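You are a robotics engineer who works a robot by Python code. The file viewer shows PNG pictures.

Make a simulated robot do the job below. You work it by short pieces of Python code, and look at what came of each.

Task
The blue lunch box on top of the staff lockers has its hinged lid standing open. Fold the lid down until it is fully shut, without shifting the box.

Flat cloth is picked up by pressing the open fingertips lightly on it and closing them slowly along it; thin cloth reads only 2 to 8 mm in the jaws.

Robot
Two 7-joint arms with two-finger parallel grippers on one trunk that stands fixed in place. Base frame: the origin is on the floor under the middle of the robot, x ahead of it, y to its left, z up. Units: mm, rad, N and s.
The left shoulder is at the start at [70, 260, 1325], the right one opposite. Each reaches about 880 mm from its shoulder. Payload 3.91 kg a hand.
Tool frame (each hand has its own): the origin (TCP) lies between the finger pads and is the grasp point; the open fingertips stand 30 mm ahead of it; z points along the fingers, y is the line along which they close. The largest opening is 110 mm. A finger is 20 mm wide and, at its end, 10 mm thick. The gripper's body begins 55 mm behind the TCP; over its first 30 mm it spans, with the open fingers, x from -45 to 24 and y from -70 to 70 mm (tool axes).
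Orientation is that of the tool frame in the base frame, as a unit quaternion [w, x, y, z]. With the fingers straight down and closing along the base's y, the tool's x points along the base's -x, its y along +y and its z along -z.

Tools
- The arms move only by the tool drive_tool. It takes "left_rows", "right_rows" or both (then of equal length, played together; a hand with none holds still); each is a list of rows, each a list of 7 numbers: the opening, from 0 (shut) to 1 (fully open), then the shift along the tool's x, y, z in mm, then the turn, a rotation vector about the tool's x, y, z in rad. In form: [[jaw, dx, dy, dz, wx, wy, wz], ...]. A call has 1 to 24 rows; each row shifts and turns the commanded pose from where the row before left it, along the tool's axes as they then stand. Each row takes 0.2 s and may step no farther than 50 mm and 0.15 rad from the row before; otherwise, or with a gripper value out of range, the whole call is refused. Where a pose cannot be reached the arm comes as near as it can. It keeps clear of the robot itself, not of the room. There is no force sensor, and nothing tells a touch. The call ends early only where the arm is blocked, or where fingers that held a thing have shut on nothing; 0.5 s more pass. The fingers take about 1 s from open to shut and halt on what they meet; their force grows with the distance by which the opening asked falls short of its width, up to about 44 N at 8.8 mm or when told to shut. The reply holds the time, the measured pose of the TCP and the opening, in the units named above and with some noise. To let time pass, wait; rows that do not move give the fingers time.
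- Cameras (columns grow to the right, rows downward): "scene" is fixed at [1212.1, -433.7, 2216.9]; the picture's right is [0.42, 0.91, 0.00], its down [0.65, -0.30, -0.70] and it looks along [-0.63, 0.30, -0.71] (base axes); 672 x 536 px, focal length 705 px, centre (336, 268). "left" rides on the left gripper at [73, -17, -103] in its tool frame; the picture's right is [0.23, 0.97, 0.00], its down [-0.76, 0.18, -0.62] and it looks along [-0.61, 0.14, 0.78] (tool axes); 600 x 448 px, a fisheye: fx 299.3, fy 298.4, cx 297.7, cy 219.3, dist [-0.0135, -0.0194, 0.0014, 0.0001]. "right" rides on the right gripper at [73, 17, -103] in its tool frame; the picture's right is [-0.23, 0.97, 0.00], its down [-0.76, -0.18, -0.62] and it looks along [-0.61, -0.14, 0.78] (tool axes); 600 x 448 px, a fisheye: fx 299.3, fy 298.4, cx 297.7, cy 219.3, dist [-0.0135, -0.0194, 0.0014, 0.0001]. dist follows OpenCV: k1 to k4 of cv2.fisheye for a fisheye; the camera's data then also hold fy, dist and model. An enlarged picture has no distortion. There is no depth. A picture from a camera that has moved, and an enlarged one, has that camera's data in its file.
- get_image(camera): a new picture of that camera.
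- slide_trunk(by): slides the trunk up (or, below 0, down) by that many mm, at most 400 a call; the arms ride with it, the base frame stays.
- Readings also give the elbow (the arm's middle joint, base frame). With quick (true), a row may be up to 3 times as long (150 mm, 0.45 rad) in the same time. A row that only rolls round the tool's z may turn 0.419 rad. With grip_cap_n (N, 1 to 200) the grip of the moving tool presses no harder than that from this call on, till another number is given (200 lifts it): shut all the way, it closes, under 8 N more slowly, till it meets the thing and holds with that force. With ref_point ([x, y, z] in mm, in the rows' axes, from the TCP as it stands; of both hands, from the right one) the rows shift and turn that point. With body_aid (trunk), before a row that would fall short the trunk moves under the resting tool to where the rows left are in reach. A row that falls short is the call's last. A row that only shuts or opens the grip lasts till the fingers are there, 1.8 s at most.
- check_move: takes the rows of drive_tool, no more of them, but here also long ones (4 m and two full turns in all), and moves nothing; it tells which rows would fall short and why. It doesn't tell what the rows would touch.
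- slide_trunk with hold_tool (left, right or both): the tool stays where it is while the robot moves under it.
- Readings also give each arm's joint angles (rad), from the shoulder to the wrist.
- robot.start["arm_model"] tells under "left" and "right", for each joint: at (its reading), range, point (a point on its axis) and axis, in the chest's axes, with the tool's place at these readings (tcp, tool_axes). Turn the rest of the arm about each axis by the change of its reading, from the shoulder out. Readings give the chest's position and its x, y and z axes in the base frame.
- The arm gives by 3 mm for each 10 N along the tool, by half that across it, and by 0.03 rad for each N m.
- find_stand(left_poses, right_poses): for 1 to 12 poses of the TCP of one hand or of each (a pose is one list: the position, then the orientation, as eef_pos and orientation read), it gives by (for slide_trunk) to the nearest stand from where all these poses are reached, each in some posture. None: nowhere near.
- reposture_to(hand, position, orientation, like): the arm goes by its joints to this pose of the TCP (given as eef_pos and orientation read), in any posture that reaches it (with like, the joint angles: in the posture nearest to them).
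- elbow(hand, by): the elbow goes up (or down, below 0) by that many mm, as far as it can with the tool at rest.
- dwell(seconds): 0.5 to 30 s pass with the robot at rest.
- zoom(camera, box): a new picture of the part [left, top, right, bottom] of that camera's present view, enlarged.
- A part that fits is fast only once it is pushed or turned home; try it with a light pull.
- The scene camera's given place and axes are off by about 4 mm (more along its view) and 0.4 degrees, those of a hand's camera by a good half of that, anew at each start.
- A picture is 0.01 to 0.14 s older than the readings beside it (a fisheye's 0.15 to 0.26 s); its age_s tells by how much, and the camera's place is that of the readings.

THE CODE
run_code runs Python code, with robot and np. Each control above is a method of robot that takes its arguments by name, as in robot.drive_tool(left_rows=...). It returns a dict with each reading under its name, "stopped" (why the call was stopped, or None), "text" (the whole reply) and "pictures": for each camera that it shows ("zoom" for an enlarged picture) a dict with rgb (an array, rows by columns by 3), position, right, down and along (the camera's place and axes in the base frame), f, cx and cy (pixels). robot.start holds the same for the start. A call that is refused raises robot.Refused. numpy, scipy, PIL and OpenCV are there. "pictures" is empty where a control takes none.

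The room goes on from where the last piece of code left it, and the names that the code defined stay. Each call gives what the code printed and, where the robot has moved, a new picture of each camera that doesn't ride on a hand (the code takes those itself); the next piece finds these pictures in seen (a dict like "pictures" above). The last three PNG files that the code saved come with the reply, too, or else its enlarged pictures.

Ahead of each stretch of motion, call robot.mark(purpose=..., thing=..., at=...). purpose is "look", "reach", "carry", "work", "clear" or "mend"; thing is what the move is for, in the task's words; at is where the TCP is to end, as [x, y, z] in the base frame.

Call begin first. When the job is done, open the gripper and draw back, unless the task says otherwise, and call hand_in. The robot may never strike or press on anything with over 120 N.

Request:
begin()

```text
The code runs in /workdir/runs/start0.
time: 0.0
left_eef_pos: [438.6, 259.6, 1485.9]
left_orientation: [0.0, 0.0, 1.0, 0.0]
left_grip_width: 109.9
left_joint angles: [2.876, 0.211, -2.531, 1.504, -1.459, 1.246, 2.253]
left_elbow: [191.9, 318.8, 1679.2]
right_eef_pos: [416.8, -387.0, 1274.1]
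right_orientation: [0.0, 0.001, 1.0, 0.0]
right_grip_width: 110.0
right_joint angles: [-0.382, 2.381, 0.567, 2.093, -1.173, 0.639, 2.616]
right_elbow: [200.3, -510.1, 1578.7]
trunk travel left (down, up): [-835.0, 105.0]
chest position: [0.7, 0.2, 1324.8]
chest axes: [[1.0, 0.0, -0.0001], [0.0, 1.0, 0.0001], [0.0001, -0.0001, 1.0]]
at 0 s; pictures: scene
```

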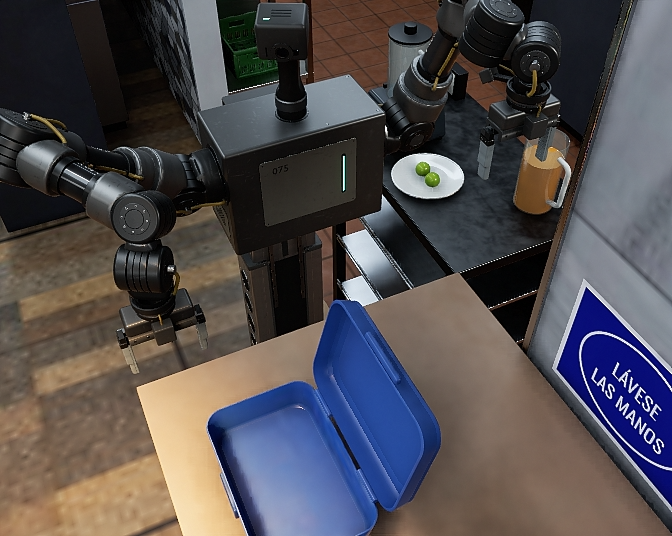

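```python
import json
from PIL import Image
print({k:v for k,v in robot.start.items() if k not in('pictures',)})
P={}
for c in ['scene','left','right']:
    r=robot.get_image(camera=c)
    p=r['pictures'][c];P[c]=p
    print(c,{k:v for k,v in p.items() if k!='rgb'})
    Image.fromarray(p['rgb']).resize((p['rgb'].shape[1]*2,p['rgb'].shape[0]*2),Image.LANCZOS).save(f'{c}0.png')
```

```text
{'stopped': None, 'text': 'time: 0.0\nleft_eef_pos: [438.6, 259.6, 1485.9]\nleft_orientation: [0.0, 0.0, 1.0, 0.0]\nleft_grip_width: 109.9\nleft_joint angles: [2.876, 0.211, -2.531, 1.504, -1.459, 1.246, 2.253]\nleft_elbow: [191.9, 318.8, 1679.2]\nright_eef_pos: [416.8, -387.0, 1274.1]\nright_orientation: [0.0, 0.001, 1.0, 0.0]\nright_grip_width: 110.0\nright_joint angles: [-0.382, 2.381, 0.567, 2.093, -1.173, 0.639, 2.616]\nright_elbow: [200.3, -510.1, 1578.7]\ntrunk travel left (down, up): [-835.0, 105.0]\nchest position: [0.7, 0.2, 1324.8]\nchest axes: [[1.0, 0.0, -0.0001], [0.0, 1.0, 0.0001], [0.0001, -0.0001, 1.0]]', 'time': 0.0, 'left_eef_pos': [438.6, 259.6, 1485.9], 'left_orientation': [0.0, 0.0, 1.0, 0.0], 'left_grip_width': 109.9, 'left_joint angles': [2.876, 0.211, -2.531, 1.504, -1.459, 1.246, 2.253], 'left_elbow': [191.9, 318.8, 1679.2], 'right_eef_pos': [416.8, -387.0, 1274.1], 'right_orientation': [0.0, 0.001, 1.0, 0.0], 'right_grip_width': 110.0, 'right_joint angles': [-0.382, 2.381, 0.567, 2.093, -1.173, 0.639, 2.616], 'right_elbow': [200.3, -510.1, 1578.7], 'trunk travel left (down, up)': [-835.0, 105.0], 'chest position': [0.7, 0.2, 1324.8], 'chest axes': [[1.0, 0.0, -0.0001], [0.0, 1.0, 0.0001], [0.0001, -0.0001, 1.0]], 'arm_model': {'left': {'at': [2.877, 0.21206, -2.53003, 1.505, -1.45997, 1.24669, 2.25392], 'range': [[-1.15192, 2.96706], [-0.40143, 2.56563], [-2.56563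, 2.56563], [0.03491, 2.51327], [-1.46608, 1.46608], [-2.00713, 2.00713], [-3.00197, 3.00197]], 'point': [[69.8, 187.9, 0.1], [69.8, 260.3, 0.1], [98.8, 284.2, 107.2], [192.0, 322.5, 354.1], [392.4, 203.4, 375.4], [438.8, 260.4, 350.7], [438.9, 260.4, 295.7]], 'axis': [[0.0, -1.0, 0.0001], [-0.9652, 0.0, 0.2613], [-0.2555, -0.2105, -0.9436], [0.5092, 0.8004, -0.3164], [-0.2009, -0.2469, -0.948], [-0.7754, 0.6315, -0.0001], [-0.0002, 0.0, 1.0]], 'slides': [False, False, False, False, False, False, False], 'tcp': [438.9, 260.4, 160.7], 'tool_axes': [[-1.0, 0.0003, -0.0002], [0.0003, 1.0, 0.0], [0.0002, 0.0, -1.0]]}, 'right': {'at': [-0.38293, 2.3808, 0.56653, 2.09282, -1.17269, 0.63879, 2.61572], 'range': [[-1.15192, 2.96706], [-0.40143, 2.56563], [-2.56563, 2.56563], [0.03491, 2.51327], [-1.46608, 1.46608], [-2.00713, 2.00713], [-3.00197, 3.00197]], 'point': [[69.8, -187.7, 0.1], [69.8, -260.0, 0.1], [100.5, -338.3, 76.4], [200.8, -508.8, 255.2], [376.2, -363.4, 201.6], [416.2, -386.6, 139.4], [416.2, -386.6, 84.4]], 'axis': [[0.0, -1.0, 0.0001], [-0.9276, 0.0, 0.3736], [0.2706, -0.6894, 0.672], [-0.2806, 0.6112, 0.7401], [0.6938, -0.4036, 0.5964], [0.5027, 0.8645, 0.0003], [0.0003, 0.0002, -1.0]], 'slides': [False, False, False, False, False, False, False], 'tcp': [416.3, -386.5, -50.6], 'tool_axes': [[-1.0, 0.0008, -0.0003], [0.0008, 1.0, 0.0002], [0.0003, 0.0002, -1.0]]}}}
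scene {'position': array([1212.1, -433.7, 2216.9]), 'right': array([0.4234, 0.906 , 0.    ]), 'down': array([ 0.6471, -0.3024, -0.6999]), 'along': array([-0.6341,  0.2963, -0.7142]), 'f': 704.8, 'cx': 336.0, 'cy': 268.0, 'age_s': 0.066}
left {'position': array([ 367.2,  242.6, 1589.6]), 'right': array([-2.270e-01,  9.739e-01, -1.000e-04]), 'down': array([0.7621, 0.1777, 0.6226]), 'along': array([ 0.6063,  0.1413, -0.7826]), 'f': 299.3, 'cx': 297.7, 'cy': 219.3, 'fy': 298.4, 'dist': array([-0.0135, -0.0194,  0.0014,  0.0001]), 'model': 'fisheye', 'age_s': 0.231}
right {'position': array([ 343.8, -369.2, 1376.9]), 'right': array([2.283e-01, 9.736e-01, 1.000e-04]), 'down': array([ 0.7615, -0.1786,  0.6231]), 'along': array([ 0.6066, -0.1422, -0.7822]), 'f': 299.3, 'cx': 297.7, 'cy': 219.3, 'fy': 298.4, 'dist': array([-0.0135, -0.0194,  0.0014,  0.0001]), 'model': 'fisheye', 'age_s': 0.208}
at 0 s; pictures: scene0.png, left0.png, right0.png
```

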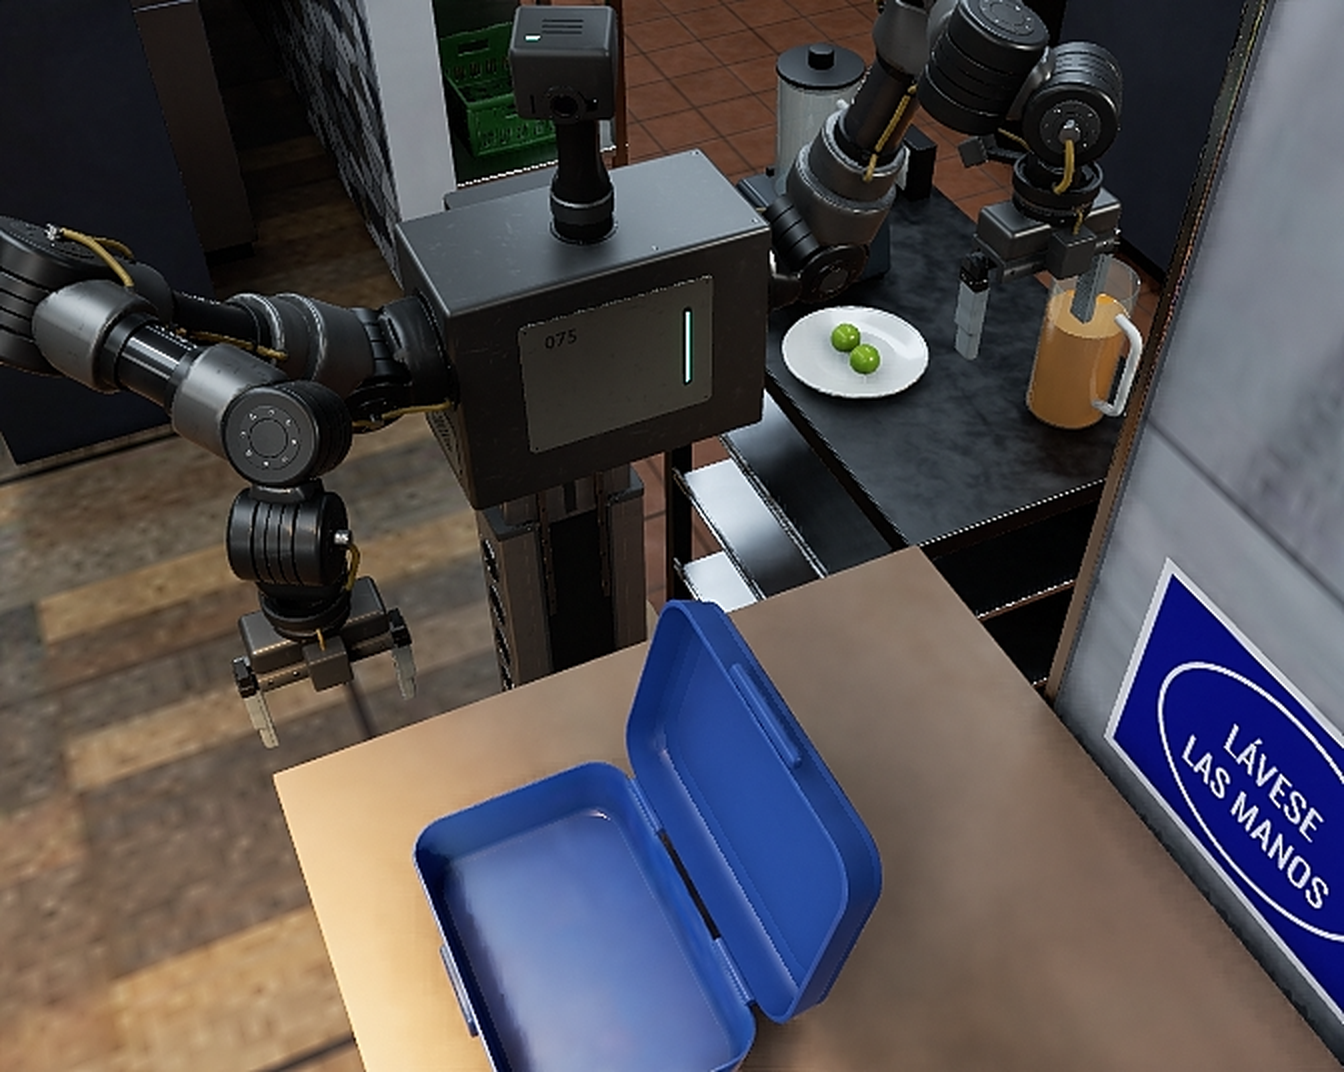

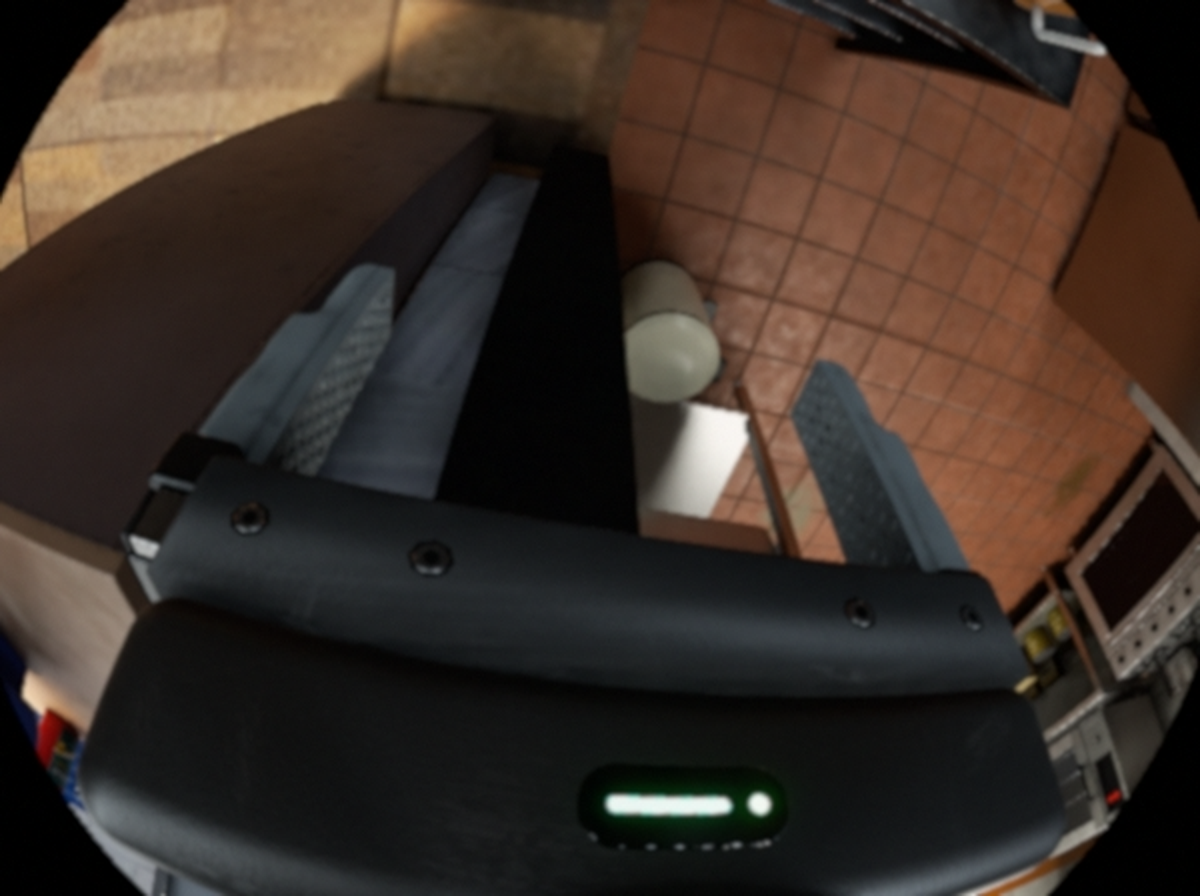

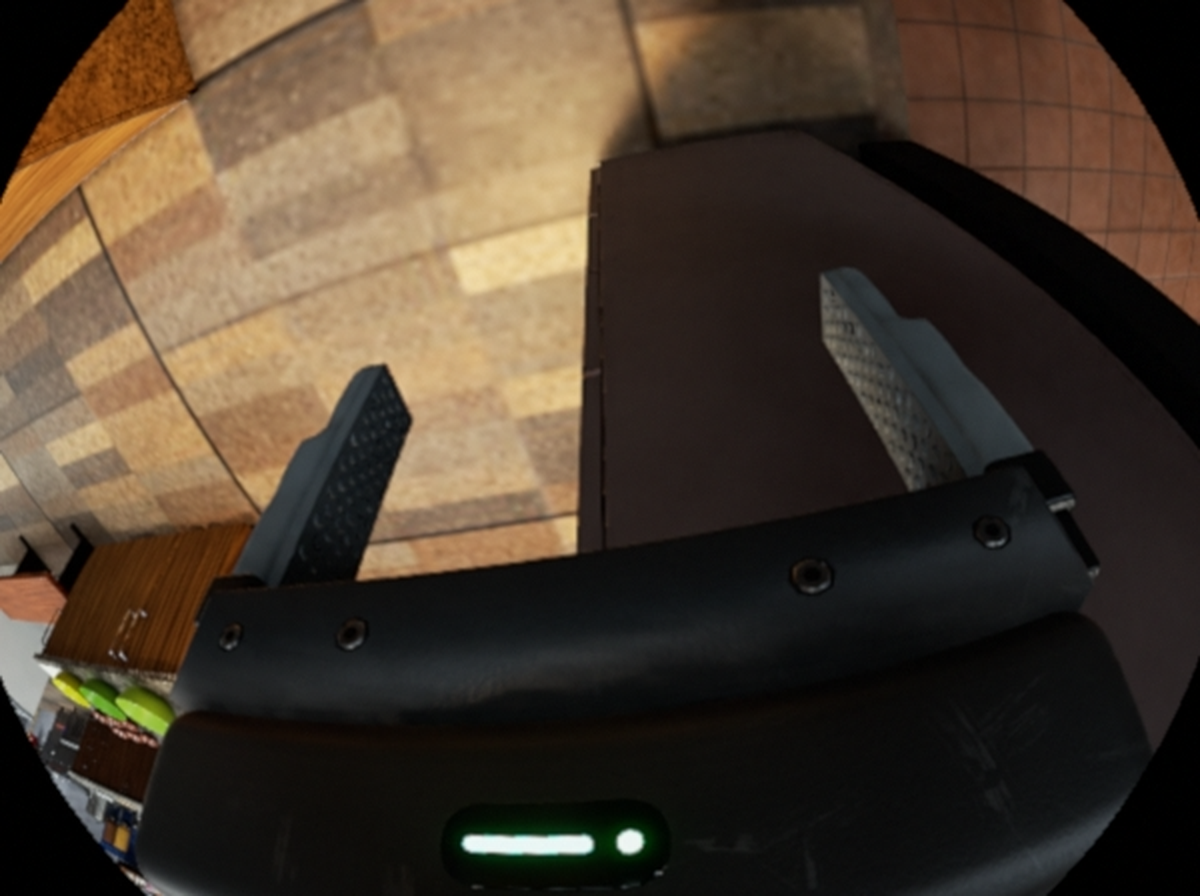

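```python
import cv2
def ray(p,u,v):
    if p.get('model')=='fisheye':
        K=np.array([[p['f'],0,p['cx']],[0,p['fy'],p['cy']],[0,0,1.]])
        xd=(u-p['cx'])/p['f'];yd=(v-p['cy'])/p['fy'];td=np.hypot(xd,yd);k=p['dist']
        t=td
        for i in range(30):
            f=t*(1+k[0]*t**2+k[1]*t**4+k[2]*t**6+k[3]*t**8)-td
            df=1+3*k[0]*t**2+5*k[1]*t**4+7*k[2]*t**6+9*k[3]*t**8
            t-=f/df
        d=np.array([np.sin(t)*xd/td,np.sin(t)*yd/td,np.cos(t)])
    else:
        d=np.array([(u-p['cx'])/p['f'],(v-p['cy'])/p.get('fy',p['f']),1.])
    w=d[0]*np.array(p['right'])+d[1]*np.array(p['down'])+d[2]*np.array(p['along'])
    return np.array(p['position'],float),w/np.linalg.norm(w)
def proj(p,X):
    X=np.atleast_2d(X)-p['position']
    c=np.stack([X@p['right'],X@p['down'],X@p['along']],1)
    if p.get('model')=='fisheye':
        r=np.hypot(c[:,0],c[:,1]);t=np.arctan2(r,c[:,2]);k=p['dist']
        td=t*(1+k[0]*t**2+k[1]*t**4+k[2]*t**6+k[3]*t**8)
        return np.stack([p['cx']+p['f']*td*c[:,0]/r,p['cy']+p['fy']*td*c[:,1]/r],1)
    return np.stack([p['cx']+p['f']*c[:,0]/c[:,2],p['cy']+p.get('fy',p['f'])*c[:,1]/c[:,2]],1)
def hit(p,u,v,ax,val):
    o,d=ray(p,u,v);return o+d*(val-o[ax])/d[ax]
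def tri(rays):
    A=np.zeros((3,3));b=np.zeros(3)
    for o,d in rays:
        M=np.eye(3)-np.outer(d,d);A+=M;b+=M@o
    X=np.linalg.solve(A,b)
    return X,[np.linalg.norm(np.cross(X-o,d)) for o,d in rays]
np.set_printoptions(precision=3,suppress=True)
print('floor R',hit(P['right'],300,82,2,0),hit(P['right'],398,65,2,0))
print('floor L',hit(P['left'],180,50,2,0),hit(P['left'],246,57,2,0))
print(tri([ray(P['scene'],459,273.5),ray(P['left'],58,287)]))
for z in [1400,1450,1500,1550,1600]:
    print(z,hit(P['scene'],137,387,2,z),hit(P['scene'],459,273.5,2,z),hit(P['scene'],182,535,2,z),hit(P['scene'],667,535,2,z))
for v in [90,150,200,270]:
    for u in [291,302]:
        o,d=ray(P['right'],u,v);print(u,v,d,d[1]/d[0])
z=robot.zoom(camera='scene',box=[180,280,470,536]);Z0=z['pictures']['zoom'];print({k:v for k,v in Z0.items() if k!='rgb'},Z0['rgb'].shape)
Image.fromarray(Z0['rgb']).save('z0.png')
z=robot.zoom(camera='left',box=[0,200,160,420]);ZL=z['pictures']['zoom'];print({k:v for k,v in ZL.items() if k!='rgb'},ZL['rgb'].shape)
Image.fromarray(ZL['rgb']).save('zl.png')
```

```text
floor R [ 633.014 -426.18     0.   ] [627.331  40.408   0.   ]
floor L [ 615.565 -343.27     0.   ] [613.369  25.809   0.   ]
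(array([ 621.209,   43.929, 1453.11 ]), [np.float64(2.7291374238308586), np.float64(2.7291374238309523)])
1400 [ 579.689 -444.07  1400.   ] [ 581.929   79.433 1400.   ] [ 810.49 -447.23 1400.  ] [1053.52    72.811 1400.   ]
1450 [ 618.397 -443.435 1450.   ] [ 620.5     48.026 1450.   ] [ 835.071 -446.402 1450.   ] [1063.226   41.809 1450.   ]
1500 [ 657.105 -442.801 1500.   ] [ 659.071   16.618 1500.   ] [ 859.652 -445.574 1500.   ] [1072.932   10.807 1500.   ]
1550 [ 695.813 -442.166 1550.   ] [ 697.642  -14.789 1550.   ] [ 884.234 -444.746 1550.   ] [1082.639  -20.195 1550.   ]
1600 [ 734.521 -441.531 1600.   ] [ 736.213  -46.196 1600.   ] [ 908.815 -443.918 1600.   ] [1092.345  -51.197 1600.   ]
291 90 [ 0.224 -0.075 -0.972] -0.3338457501984198
302 90 [ 0.233 -0.04  -0.972] -0.17260422202992437
291 150 [ 0.41  -0.119 -0.904] -0.2900302375601794
302 150 [ 0.418 -0.083 -0.905] -0.1993680568970376
291 200 [ 0.551 -0.152 -0.821] -0.27612095285506477
302 200 [ 0.559 -0.116 -0.821] -0.20804638947632947
291 270 [ 0.721 -0.192 -0.665] -0.2661704609902944
302 270 [ 0.73  -0.156 -0.665] -0.21431355609518596
{'position': array([1212.1, -433.7, 2216.9]), 'right': array([0.423, 0.906, 0.   ]), 'down': array([ 0.647, -0.302, -0.7  ]), 'along': array([-0.634,  0.296, -0.714]), 'f': 1475.7, 'cx': 359.0, 'cy': -25.1, 'age_s': 0.066} (536, 672, 3)
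{'position': array([ 367.2,  242.6, 1589.6]), 'right': array([-0.227,  0.974, -0.   ]), 'down': array([0.762, 0.178, 0.623]), 'along': array([ 0.606,  0.141, -0.783]), 'f': 266.3, 'cx': 570.9, 'cy': 28.7, 'age_s': 0.231} (600, 600, 3)
at 0 s; pictures: z0.png, zl.png
```

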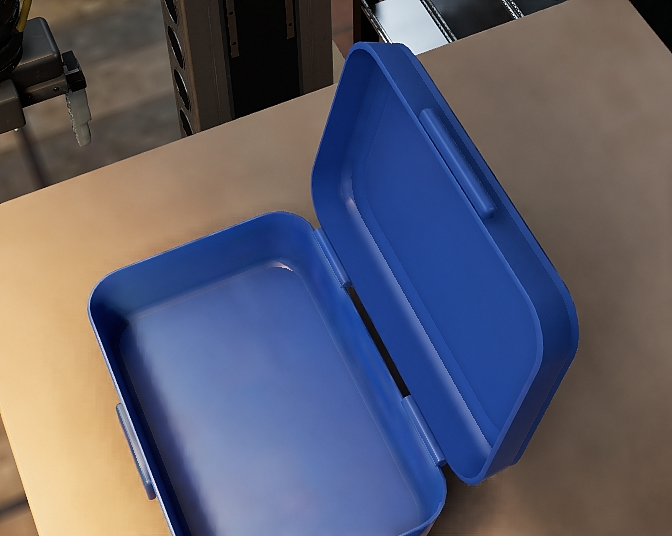

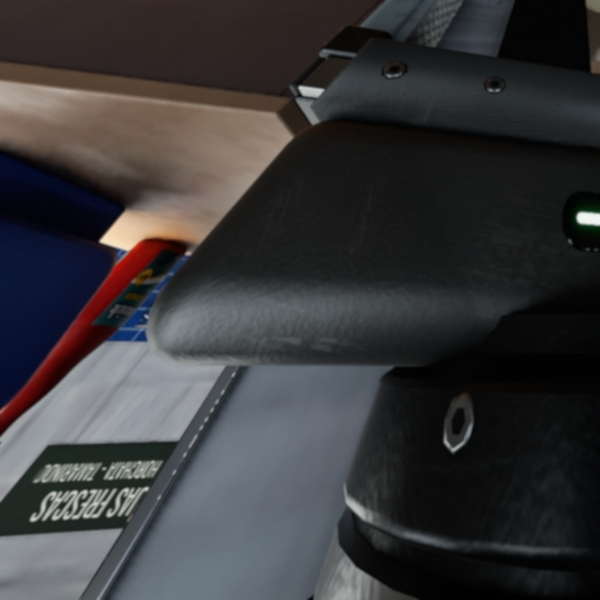

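```python
z=robot.zoom(camera='scene',box=[290,285,450,413]);Z1=z['pictures']['zoom']
Image.fromarray(Z1['rgb']).resize((1344,1072),Image.LANCZOS).save('z1.png')
z=robot.zoom(camera='scene',box=[300,408,460,536]);Z2=z['pictures']['zoom']
Image.fromarray(Z2['rgb']).resize((1344,1072),Image.LANCZOS).save('z2.png')
z=robot.zoom(camera='scene',box=[180,370,388,536]);Z3=z['pictures']['zoom']
Image.fromarray(Z3['rgb']).resize((1344,1072),Image.LANCZOS).save('z3.png')
for Z in (Z1,Z2,Z3):print({k:v for k,v in Z.items() if k!='rgb'},Z['rgb'].shape)
print(tri([ray(P['scene'],459,273.5),ray(ZL,277,112)]))
```

```text
{'position': array([1212.1, -433.7, 2216.9]), 'right': array([0.423, 0.906, 0.   ]), 'down': array([ 0.647, -0.302, -0.7  ]), 'along': array([-0.634,  0.296, -0.714]), 'f': 2951.4, 'cx': 193.6, 'cy': -71.2, 'age_s': 0.066} (536, 672, 3)
{'position': array([1212.1, -433.7, 2216.9]), 'right': array([0.423, 0.906, 0.   ]), 'down': array([ 0.647, -0.302, -0.7  ]), 'along': array([-0.634,  0.296, -0.714]), 'f': 2951.4, 'cx': 151.8, 'cy': -586.2, 'age_s': 0.066} (536, 672, 3)
{'position': array([1212.1, -433.7, 2216.9]), 'right': array([0.423, 0.906, 0.   ]), 'down': array([ 0.647, -0.302, -0.7  ]), 'along': array([-0.634,  0.296, -0.714]), 'f': 2275.8, 'cx': 503.9, 'cy': -329.3, 'age_s': 0.066} (536, 672, 3)
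(array([ 621.665,   42.832, 1454.169]), [np.float64(3.291316614950478), np.float64(3.2913166149506052)])
at 0 s; pictures: z1.png, z2.png, z3.png
```

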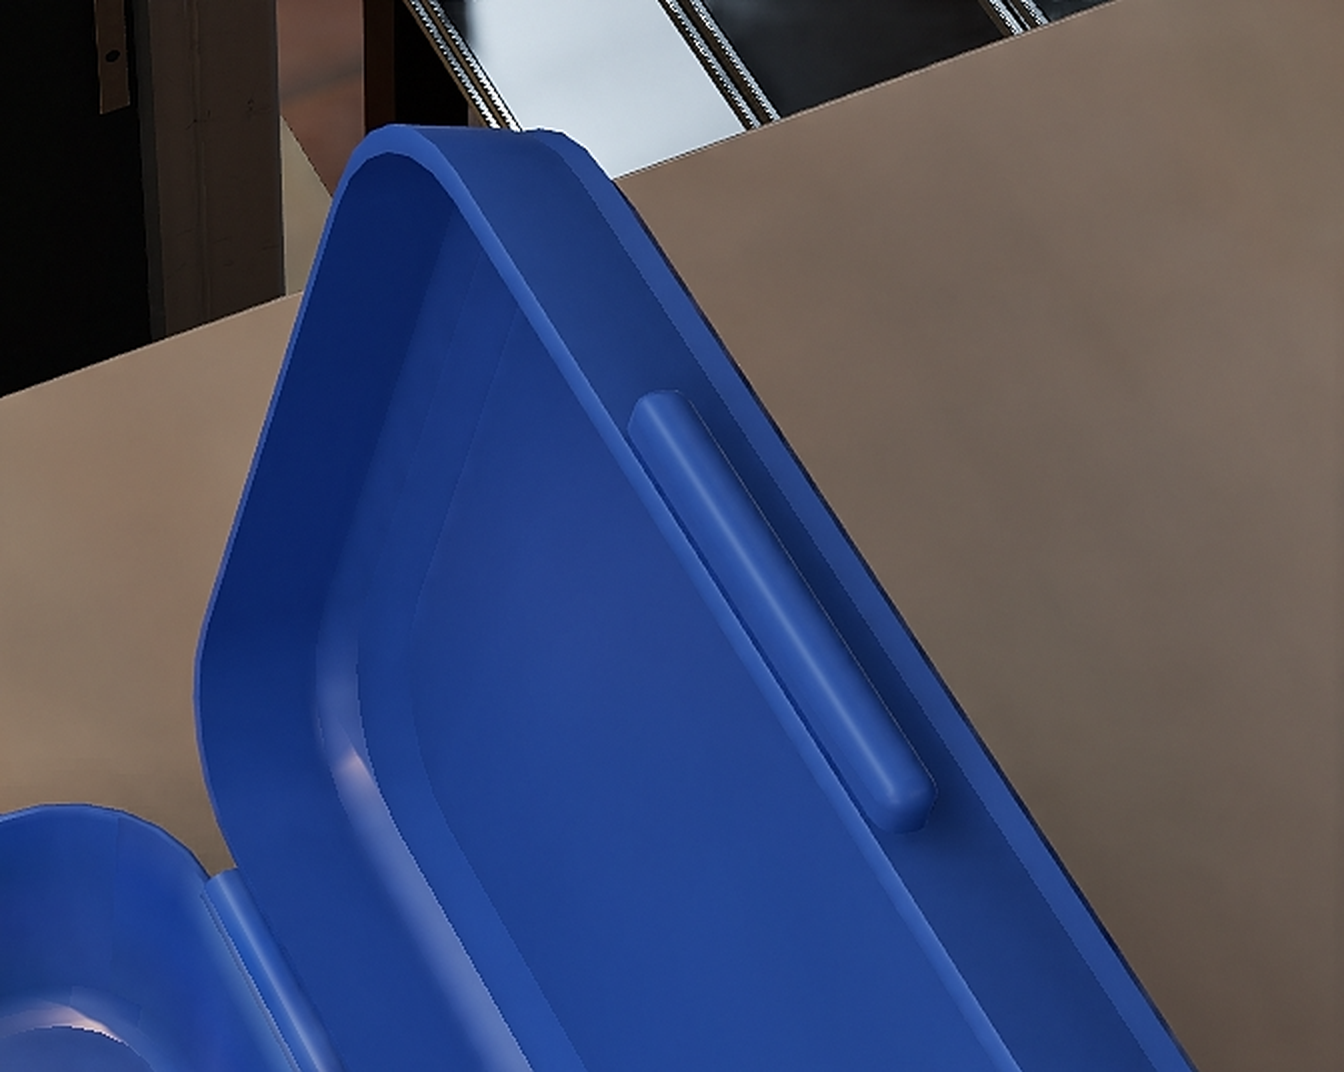

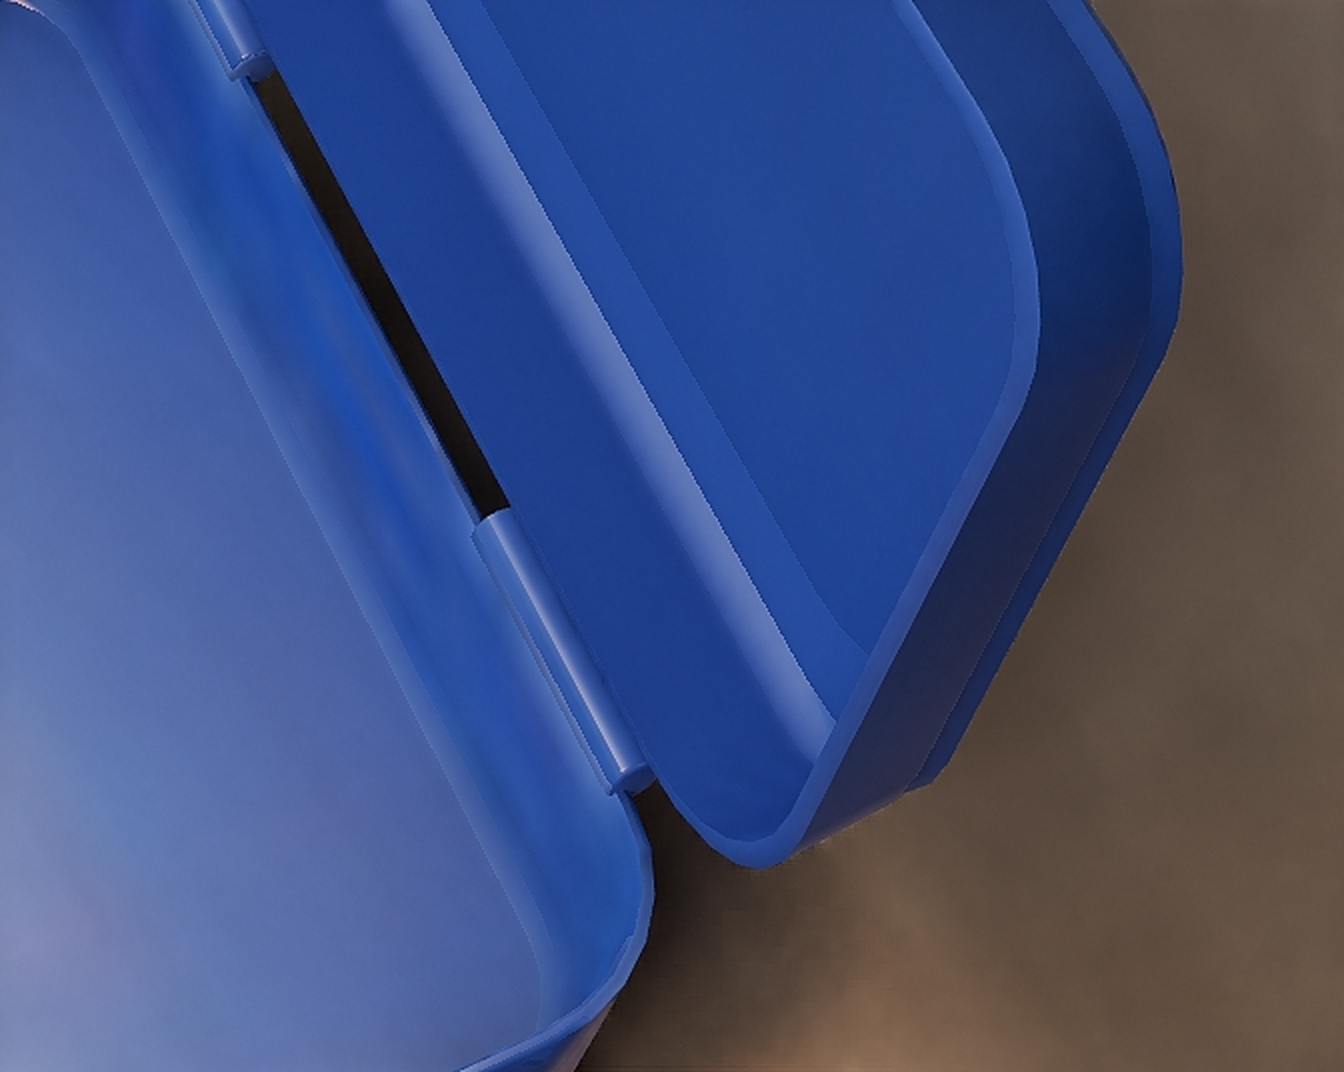

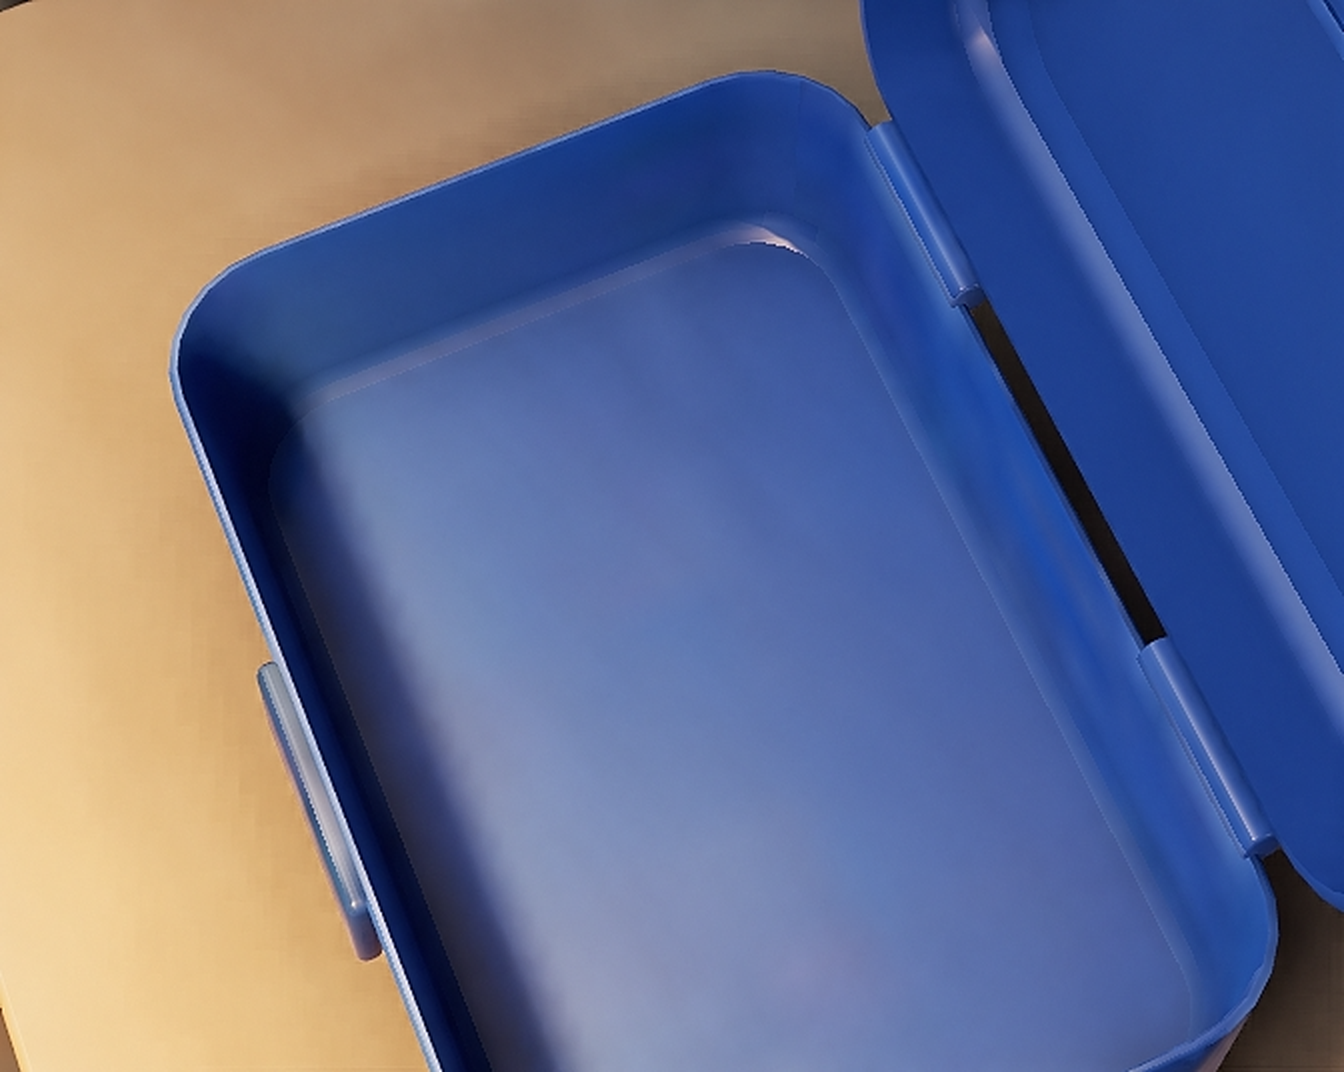

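```python
def h3(u,v,z):return hit(Z3,u/2-.25,v/2-.25,2,z)
def h2(u,v,z):return hit(Z2,u/2-.25,v/2-.25,2,z)
print('floor near',h3(340,393,1457),h3(700,256,1457))
print('floor hinge',h3(850,310,1457),h3(1170,930,1457))
print('floor front',h3(280,520,1457),h3(488,1060,1457))
for z in [1500,1510,1520,1530,1540]:
    print(z,'near',h3(260,251,z),h3(700,85,z),'front',h3(178,402,z),h3(427,1070,z),'\n   hinge side',h3(972,312,z),h3(1143,640,z),'far',h2(490,1070,z),'\n   hinges',h3(882,128,z),h3(968,297,z),h3(1155,648,z),h3(1266,847,z),'latch',h3(265,665,z),h3(356,910,z))
```

```text
floor near [ 737.649 -352.627 1457.   ] [ 738.411 -278.831 1457.   ]
floor hinge [ 762.013 -257.192 1457.   ] [ 900.277 -256.906 1457.   ]
floor front [ 758.584 -371.693 1457.   ] [ 871.729 -372.663 1457.   ]
1500 near [ 729.857 -360.707 1500.   ] [ 729.995 -273.127 1500.   ] front [ 753.932 -384.177 1500.   ] [ 888.382 -385.577 1500.   ] 
   hinge side [ 797.293 -247.185 1500.   ] [ 869.25  -247.872 1500.   ] far [ 937.786 -280.096 1500.   ] 
   hinges [ 753.594 -245.75  1500.   ] [ 794.096 -246.518 1500.   ] [ 871.477 -246.667 1500.   ] [ 911.775 -245.992 1500.   ] latch [ 809.657 -386.481 1500.   ] [ 858.019 -386.966 1500.   ]
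1510 near [ 736.584 -361.725 1510.   ] [ 736.719 -275.366 1510.   ] front [ 760.323 -384.868 1510.   ] [ 892.897 -386.248 1510.   ] 
   hinge side [ 803.079 -249.786 1510.   ] [ 874.033 -250.464 1510.   ] far [ 941.613 -282.239 1510.   ] 
   hinges [ 759.99  -248.372 1510.   ] [ 799.927 -249.129 1510.   ] [ 876.228 -249.276 1510.   ] [ 915.965 -248.61  1510.   ] latch [ 815.271 -387.14  1510.   ] [ 862.958 -387.617 1510.   ]
1520 near [ 743.311 -362.743 1520.   ] [ 743.444 -277.606 1520.   ] front [ 766.714 -385.559 1520.   ] [ 897.413 -386.919 1520.   ] 
   hinge side [ 808.865 -252.388 1520.   ] [ 878.815 -253.056 1520.   ] far [ 945.439 -284.382 1520.   ] 
   hinges [ 766.386 -250.994 1520.   ] [ 805.758 -251.74  1520.   ] [ 880.98  -251.885 1520.   ] [ 920.154 -251.229 1520.   ] latch [ 820.885 -387.799 1520.   ] [ 867.897 -388.269 1520.   ]
1530 near [ 750.037 -363.762 1530.   ] [ 750.169 -279.846 1530.   ] front [ 773.105 -386.25  1530.   ] [ 901.928 -387.59  1530.   ] 
   hinge side [ 814.651 -254.99  1530.   ] [ 883.597 -255.648 1530.   ] far [ 949.265 -286.524 1530.   ] 
   hinges [ 772.781 -253.615 1530.   ] [ 811.589 -254.351 1530.   ] [ 885.731 -254.494 1530.   ] [ 924.343 -253.847 1530.   ] latch [ 826.498 -388.457 1530.   ] [ 872.836 -388.921 1530.   ]
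1540 near [ 756.764 -364.78  1540.   ] [ 756.894 -282.086 1540.   ] front [ 779.496 -386.94  1540.   ] [ 906.444 -388.262 1540.   ] 
   hinge side [ 820.437 -257.592 1540.   ] [ 888.38  -258.241 1540.   ] far [ 953.092 -288.667 1540.   ] 
   hinges [ 779.177 -256.237 1540.   ] [ 817.419 -256.962 1540.   ] [ 890.482 -257.103 1540.   ] [ 928.532 -256.465 1540.   ] latch [ 832.112 -389.116 1540.   ] [ 877.775 -389.573 1540.   ]
at 0 s; pictures: none, as the robot has not moved
```

```python
def R2(Z,u,v):return ray(Z,u/2-.25,v/2-.25)
def hx(Z,u,v,x):return hit(Z,u/2-.25,v/2-.25,0,x)
H=np.array([831.,-245,1496])
def pol(X):
    d=X-H;return np.round([X[0],X[1],X[2],np.hypot(d[1],d[2]),np.degrees(np.arctan2(d[2],-d[1]))],1)
for u,v in[(330,205),(270,405),(203,635)]:print('near',pol(hx(Z1,u,v,726)))
for u,v in[(1020,415),(918,612),(815,815)]:print('far',pol(hx(Z2,u,v,937)))
for u,v in[(1160,370),(1050,570),(940,775)]:print('far back',pol(hx(Z2,u,v,936)))
print('latch',pol(hx(Z1,665,395,806)),pol(hx(Z1,908,800,856)))
for nm,Z,u,v in [('rim top',Z1,700,570),('back top',Z1,900,615),('back top2',Z1,870,615)]:
    o,d=R2(Z,u,v)
    for z in [1610,1620,1630,1640]:
        print(nm,pol(o+d*(z-o[2])/d[2]))
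z=robot.zoom(camera='left',box=[0,300,70,420]);ZL2=z['pictures']['zoom'];print({k:v for k,v in ZL2.items() if k!='rgb'},ZL2['rgb'].shape)
Image.fromarray(np.clip(ZL2['rgb']*1.8,0,255).astype('uint8')).save('zl.png')
print(hit(ZL,125,207,2,1454),hit(ZL,100,243,0,930),hit(ZL,150,240,2,1454),hit(ZL,187,248,2,1454))
```

```text
near [ 726.  -215.3 1605.2  113.1  105.2]
near [ 726.  -224.9 1566.9   73.7  105.8]
near [ 726.  -236.4 1519.7   25.2  109.9]
far [ 937.  -215.1 1609.6  117.5  104.8]
far [ 937.  -225.1 1571.4   77.9  104.8]
far [ 937.  -235.9 1528.6   33.9  105.5]
far back [ 936.  -195.2 1603.4  118.3  114.9]
far back [ 936.  -205.9 1564.5   78.9  119.8]
far back [ 936.  -217.2 1521.2   37.6  137.9]
latch [ 806.  -206.  1648.1  157.   104.4] [ 856.  -197.1 1621.   133.9  111. ]
rim top [ 806.6 -199.8 1610.   122.6  111.6]
rim top [ 813.2 -203.7 1620.   130.7  108.4]
rim top [ 819.9 -207.5 1630.   139.1  105.6]
rim top [ 826.6 -211.4 1640.   147.9  103.1]
back top [ 823.8 -179.9 1610.   131.3  119.7]
back top [ 830.2 -184.1 1620.   138.1  116.2]
back top [ 836.6 -188.3 1630.   145.5  112.9]
back top [ 843.  -192.5 1640.   153.3  110. ]
back top2 [ 822.2 -183.4 1610.   129.6  118.4]
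back top2 [ 828.6 -187.5 1620.   136.7  114.9]
back top2 [ 835.  -191.7 1630.   144.2  111.7]
back top2 [ 841.4 -195.8 1640.   152.2  108.9]
{'position': array([ 367.2,  242.6, 1589.6]), 'right': array([-0.227,  0.974, -0.   ]), 'down': array([0.762, 0.178, 0.623]), 'along': array([ 0.606,  0.141, -0.783]), 'f': 336.3, 'cx': 721.0, 'cy': -121.4, 'age_s': 0.231} (600, 600, 3)
[ 922.346 -265.732 1454.   ] [ 930.    -256.615 1491.9  ] [1105.205 -348.354 1454.   ] [1151.994 -318.593 1454.   ]
at 0 s; pictures: zl.png
```

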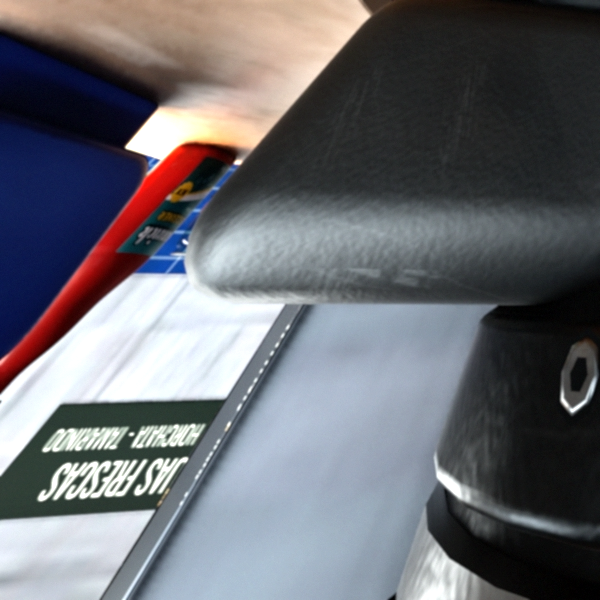

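```python
from scipy.spatial.transform import Rotation as Ro, Slerp
from scipy.optimize import least_squares
AM=robot.start['arm_model']['right']
def fk(q,chest=np.array([0.7,0.2,1324.8])):
    R=np.eye(3);t=np.zeros(3);pts=[]
    for i in range(7):
        p=np.array(AM['point'][i]);a=np.array(AM['axis'][i]);a=a/np.linalg.norm(a)
        pts.append(R@p+t+chest)
        Ri=Ro.from_rotvec(a*(q[i]-AM['at'][i])).as_matrix()
        t=t+R@(p-Ri@p);R=R@Ri
    return R@np.array(AM['tcp'])+t+chest,R@np.array(AM['tool_axes']).T,np.array(pts)
def q2R(q):return Ro.from_quat([q[1],q[2],q[3],q[0]]).as_matrix()
def R2q(R):
    q=Ro.from_matrix(R).as_quat();return [float(q[3]),float(q[0]),float(q[1]),float(q[2])]
def ori(yaw,pitch):
    y,p=np.radians([yaw,pitch])
    a=np.array([np.cos(p)*np.cos(y),np.cos(p)*np.sin(y),-np.sin(p)]);yt=np.array([-np.sin(y),np.cos(y),0])
    return np.stack([np.cross(yt,a),yt,a],1)
def lidpt(th,r,t,x):
    th=np.radians(th)
    return np.array([x,H[1],H[2]])+r*np.array([0,-np.cos(th),np.sin(th)])+t*np.array([0,np.sin(th),np.cos(th)])
rng=np.array(AM['range'])
def ik(p,R,q0,chest):
    def f(q):
        pp,RR,_=fk(q,chest)
        return np.r_[pp-p,200*Ro.from_matrix(RR@R.T).as_rotvec(),0.5*(q-q0)]
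    s=least_squares(f,np.clip(q0,rng[:,0]+1e-3,rng[:,1]-1e-3),bounds=(rng[:,0],rng[:,1]))
    return s.x,np.linalg.norm(s.fun[:6])
corner=np.array([10,-10,30.])
for yaw,pitch in[(-20,35),(-25,30),(-20,25)]:
    R=ori(yaw,pitch)
    poses=[list(lidpt(th,118,28,810)-R@corner)+R2q(R) for th in (115,105,90,70,45,20,0)]
    print(yaw,pitch,robot.find_stand(right_poses=[[float(x) for x in p] for p in poses])['text'])
    for dz in (0,100):
        q=np.array(AM['at']);ch=np.array([0.7,0.2,1324.8+dz])
        for p in poses:
            q,e=ik(np.array(p[:3]),R,q,ch);print('  ',dz,np.round(p[:3]),q,round(e,1),np.round(fk(q,ch)[2][3]))
z=robot.zoom(camera='scene',box=[455,50,595,190]);Image.fromarray(np.clip(z['pictures']['zoom']['rgb']*1.5,0,255).astype('uint8')).save('g1.png')
z=robot.zoom(camera='scene',box=[100,270,230,385]);ZG=z['pictures']['zoom'];Image.fromarray(ZG['rgb']).save('g2.png')
R0=q2R(robot.start['right_orientation']);p0=np.array(robot.start['right_eef_pos'])
print(proj(ZG,[p0+R0@np.array([x,y,30]) for x in(-10,10) for y in(-65,-55,55,65)]))
```

```text
-20 35 by: None
   0 [ 796. -154. 1617.] [-0.958  2.566  1.621  1.379 -0.935 -0.409  2.338] 166.0 [ 343. -440. 1518.]
   0 [ 796. -172. 1628.] [-0.942  2.566  1.622  1.345 -0.951 -0.401  2.315] 161.5 [ 340. -440. 1523.]
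   0 [ 796. -201. 1639.] [-0.924  2.566  1.625  1.291 -0.978 -0.394  2.277] 152.4 [ 336. -440. 1528.]
   0 [ 796. -243. 1642.] [-0.914  2.566  1.63   1.217 -1.019 -0.392  2.224] 136.6 [ 334. -440. 1530.]
   0 [ 796. -293. 1625.] [-0.925  2.566  1.639  1.134 -1.071 -0.401  2.165] 113.2 [ 336. -440. 1528.]
   0 [ 796. -330. 1588.] [-0.96   2.566  1.65   1.076 -1.118 -0.419  2.131] 88.8 [ 343. -440. 1519.]
   0 [ 796. -347. 1549.] [-1.002  2.566  1.656  1.06  -1.147 -0.439  2.132] 71.1 [ 351. -440. 1507.]
   100 [ 796. -154. 1617.] [-1.077  2.566  1.63   1.45  -0.97  -0.487  2.401] 139.7 [ 364. -440. 1585.]
   100 [ 796. -172. 1628.] [-1.056  2.566  1.63   1.417 -0.994 -0.475  2.385] 133.9 [ 361. -440. 1591.]
   100 [ 796. -201. 1639.] [-1.034  2.566  1.631  1.363 -1.03  -0.462  2.356] 123.0 [ 357. -440. 1597.]
   100 [ 796. -243. 1642.] [-1.022  2.566  1.635  1.289 -1.077 -0.455  2.312] 105.6 [ 355. -440. 1601.]
   100 [ 796. -293. 1625.] [-1.035  2.566  1.644  1.202 -1.129 -0.463  2.257] 81.5 [ 357. -440. 1598.]
   100 [ 796. -330. 1588.] [-1.078  2.566  1.656  1.14  -1.166 -0.485  2.22 ] 58.1 [ 364. -440. 1585.]
   100 [ 796. -347. 1549.] [-1.13   2.566  1.666  1.121 -1.181 -0.514  2.215] 42.5 [ 372. -440. 1570.]
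-25 30 by: None
   0 [ 795. -152. 1615.] [-0.988  2.566  1.643  1.411 -0.919 -0.53   2.322] 168.2 [ 348. -440. 1511.]
   0 [ 795. -169. 1626.] [-0.971  2.566  1.645  1.378 -0.935 -0.522  2.301] 163.1 [ 345. -440. 1515.]
   0 [ 795. -199. 1638.] [-0.953  2.566  1.65   1.325 -0.964 -0.516  2.268] 153.0 [ 342. -440. 1520.]
   0 [ 795. -241. 1640.] [-0.944  2.566  1.659  1.254 -1.005 -0.517  2.223] 136.1 [ 340. -440. 1523.]
   0 [ 795. -291. 1623.] [-0.957  2.566  1.672  1.174 -1.058 -0.53   2.176] 111.5 [ 342. -440. 1520.]
   0 [ 795. -328. 1586.] [-0.993  2.566  1.687  1.12  -1.107 -0.554  2.155] 86.5 [ 349. -440. 1510.]
   0 [ 795. -345. 1548.] [-1.037  2.566  1.694  1.107 -1.138 -0.58   2.167] 69.0 [ 356. -440. 1498.]
   100 [ 795. -152. 1615.] [-1.112  2.566  1.652  1.484 -0.952 -0.615  2.39 ] 143.8 [ 369. -440. 1575.]
   100 [ 795. -169. 1626.] [-1.09   2.566  1.653  1.452 -0.978 -0.602  2.38 ] 137.4 [ 366. -440. 1582.]
   100 [ 795. -199. 1638.] [-1.067  2.566  1.656  1.4   -1.017 -0.59   2.36 ] 125.7 [ 362. -440. 1589.]
   100 [ 795. -241. 1640.] [-1.055  2.566  1.662  1.329 -1.067 -0.586  2.327] 107.2 [ 360. -440. 1592.]
   100 [ 795. -291. 1623.] [-1.069  2.566  1.675  1.247 -1.122 -0.599  2.287] 81.9 [ 362. -440. 1589.]
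   100 [ 795. -328. 1586.] [-1.114  2.566  1.69   1.19  -1.16  -0.629  2.264] 58.0 [ 369. -440. 1576.]
   100 [ 795. -345. 1548.] [-1.152  2.566  1.668  1.178 -1.17  -0.643  2.286] 42.6 [ 375. -440. 1564.]
-20 25 by: 100.0
   0 [ 792. -153. 1613.] [-1.005  2.566  1.649  1.423 -0.865 -0.562  2.239] 149.3 [ 351. -440. 1506.]
   0 [ 792. -170. 1624.] [-0.987  2.566  1.651  1.389 -0.883 -0.551  2.223] 144.0 [ 348. -440. 1511.]
   0 [ 792. -200. 1636.] [-0.968  2.566  1.655  1.335 -0.914 -0.539  2.195] 133.6 [ 344. -440. 1517.]
   0 [ 792. -242. 1638.] [-0.957  2.566  1.663  1.262 -0.957 -0.533  2.155] 116.2 [ 342. -440. 1520.]
   0 [ 792. -291. 1621.] [-0.967  2.566  1.677  1.18  -1.013 -0.539  2.112] 91.3 [ 344. -440. 1517.]
   0 [ 792. -329. 1584.] [-1.003  2.566  1.691  1.125 -1.062 -0.56   2.092] 66.1 [ 350. -440. 1508.]
   0 [ 792. -346. 1546.] [-1.047  2.566  1.701  1.114 -1.094 -0.589  2.103] 48.4 [ 358. -440. 1496.]
   100 [ 792. -153. 1613.] [-1.135  2.566  1.661  1.5   -0.892 -0.664  2.297] 125.2 [ 372. -440. 1568.]
   100 [ 792. -170. 1624.] [-1.112  2.566  1.662  1.467 -0.921 -0.648  2.292] 118.6 [ 369. -440. 1575.]
   100 [ 792. -200. 1636.] [-1.087  2.566  1.665  1.415 -0.964 -0.631  2.279] 106.5 [ 365. -440. 1583.]
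   100 [ 792. -242. 1638.] [-1.072  2.566  1.671  1.343 -1.018 -0.621  2.253] 87.5 [ 362. -440. 1588.]
   100 [ 792. -291. 1621.] [-1.084  2.566  1.684  1.259 -1.076 -0.627  2.219] 61.8 [ 364. -440. 1584.]
   100 [ 792. -329. 1584.] [-1.129  2.566  1.7    1.203 -1.116 -0.655  2.199] 37.7 [ 371. -440. 1571.]
   100 [ 792. -346. 1546.] [-1.152  2.566  1.645  1.196 -1.118 -0.655  2.24 ] 22.4 [ 375. -440. 1563.]
[[167.022 483.584]
 [194.444 474.052]
 [487.346 372.241]
 [513.204 363.252]
 [154.159 442.91 ]
 [181.323 433.578]
 [471.56  333.876]
 [497.191 325.071]]
at 0 s; pictures: scene, g1.png, g2.png
```

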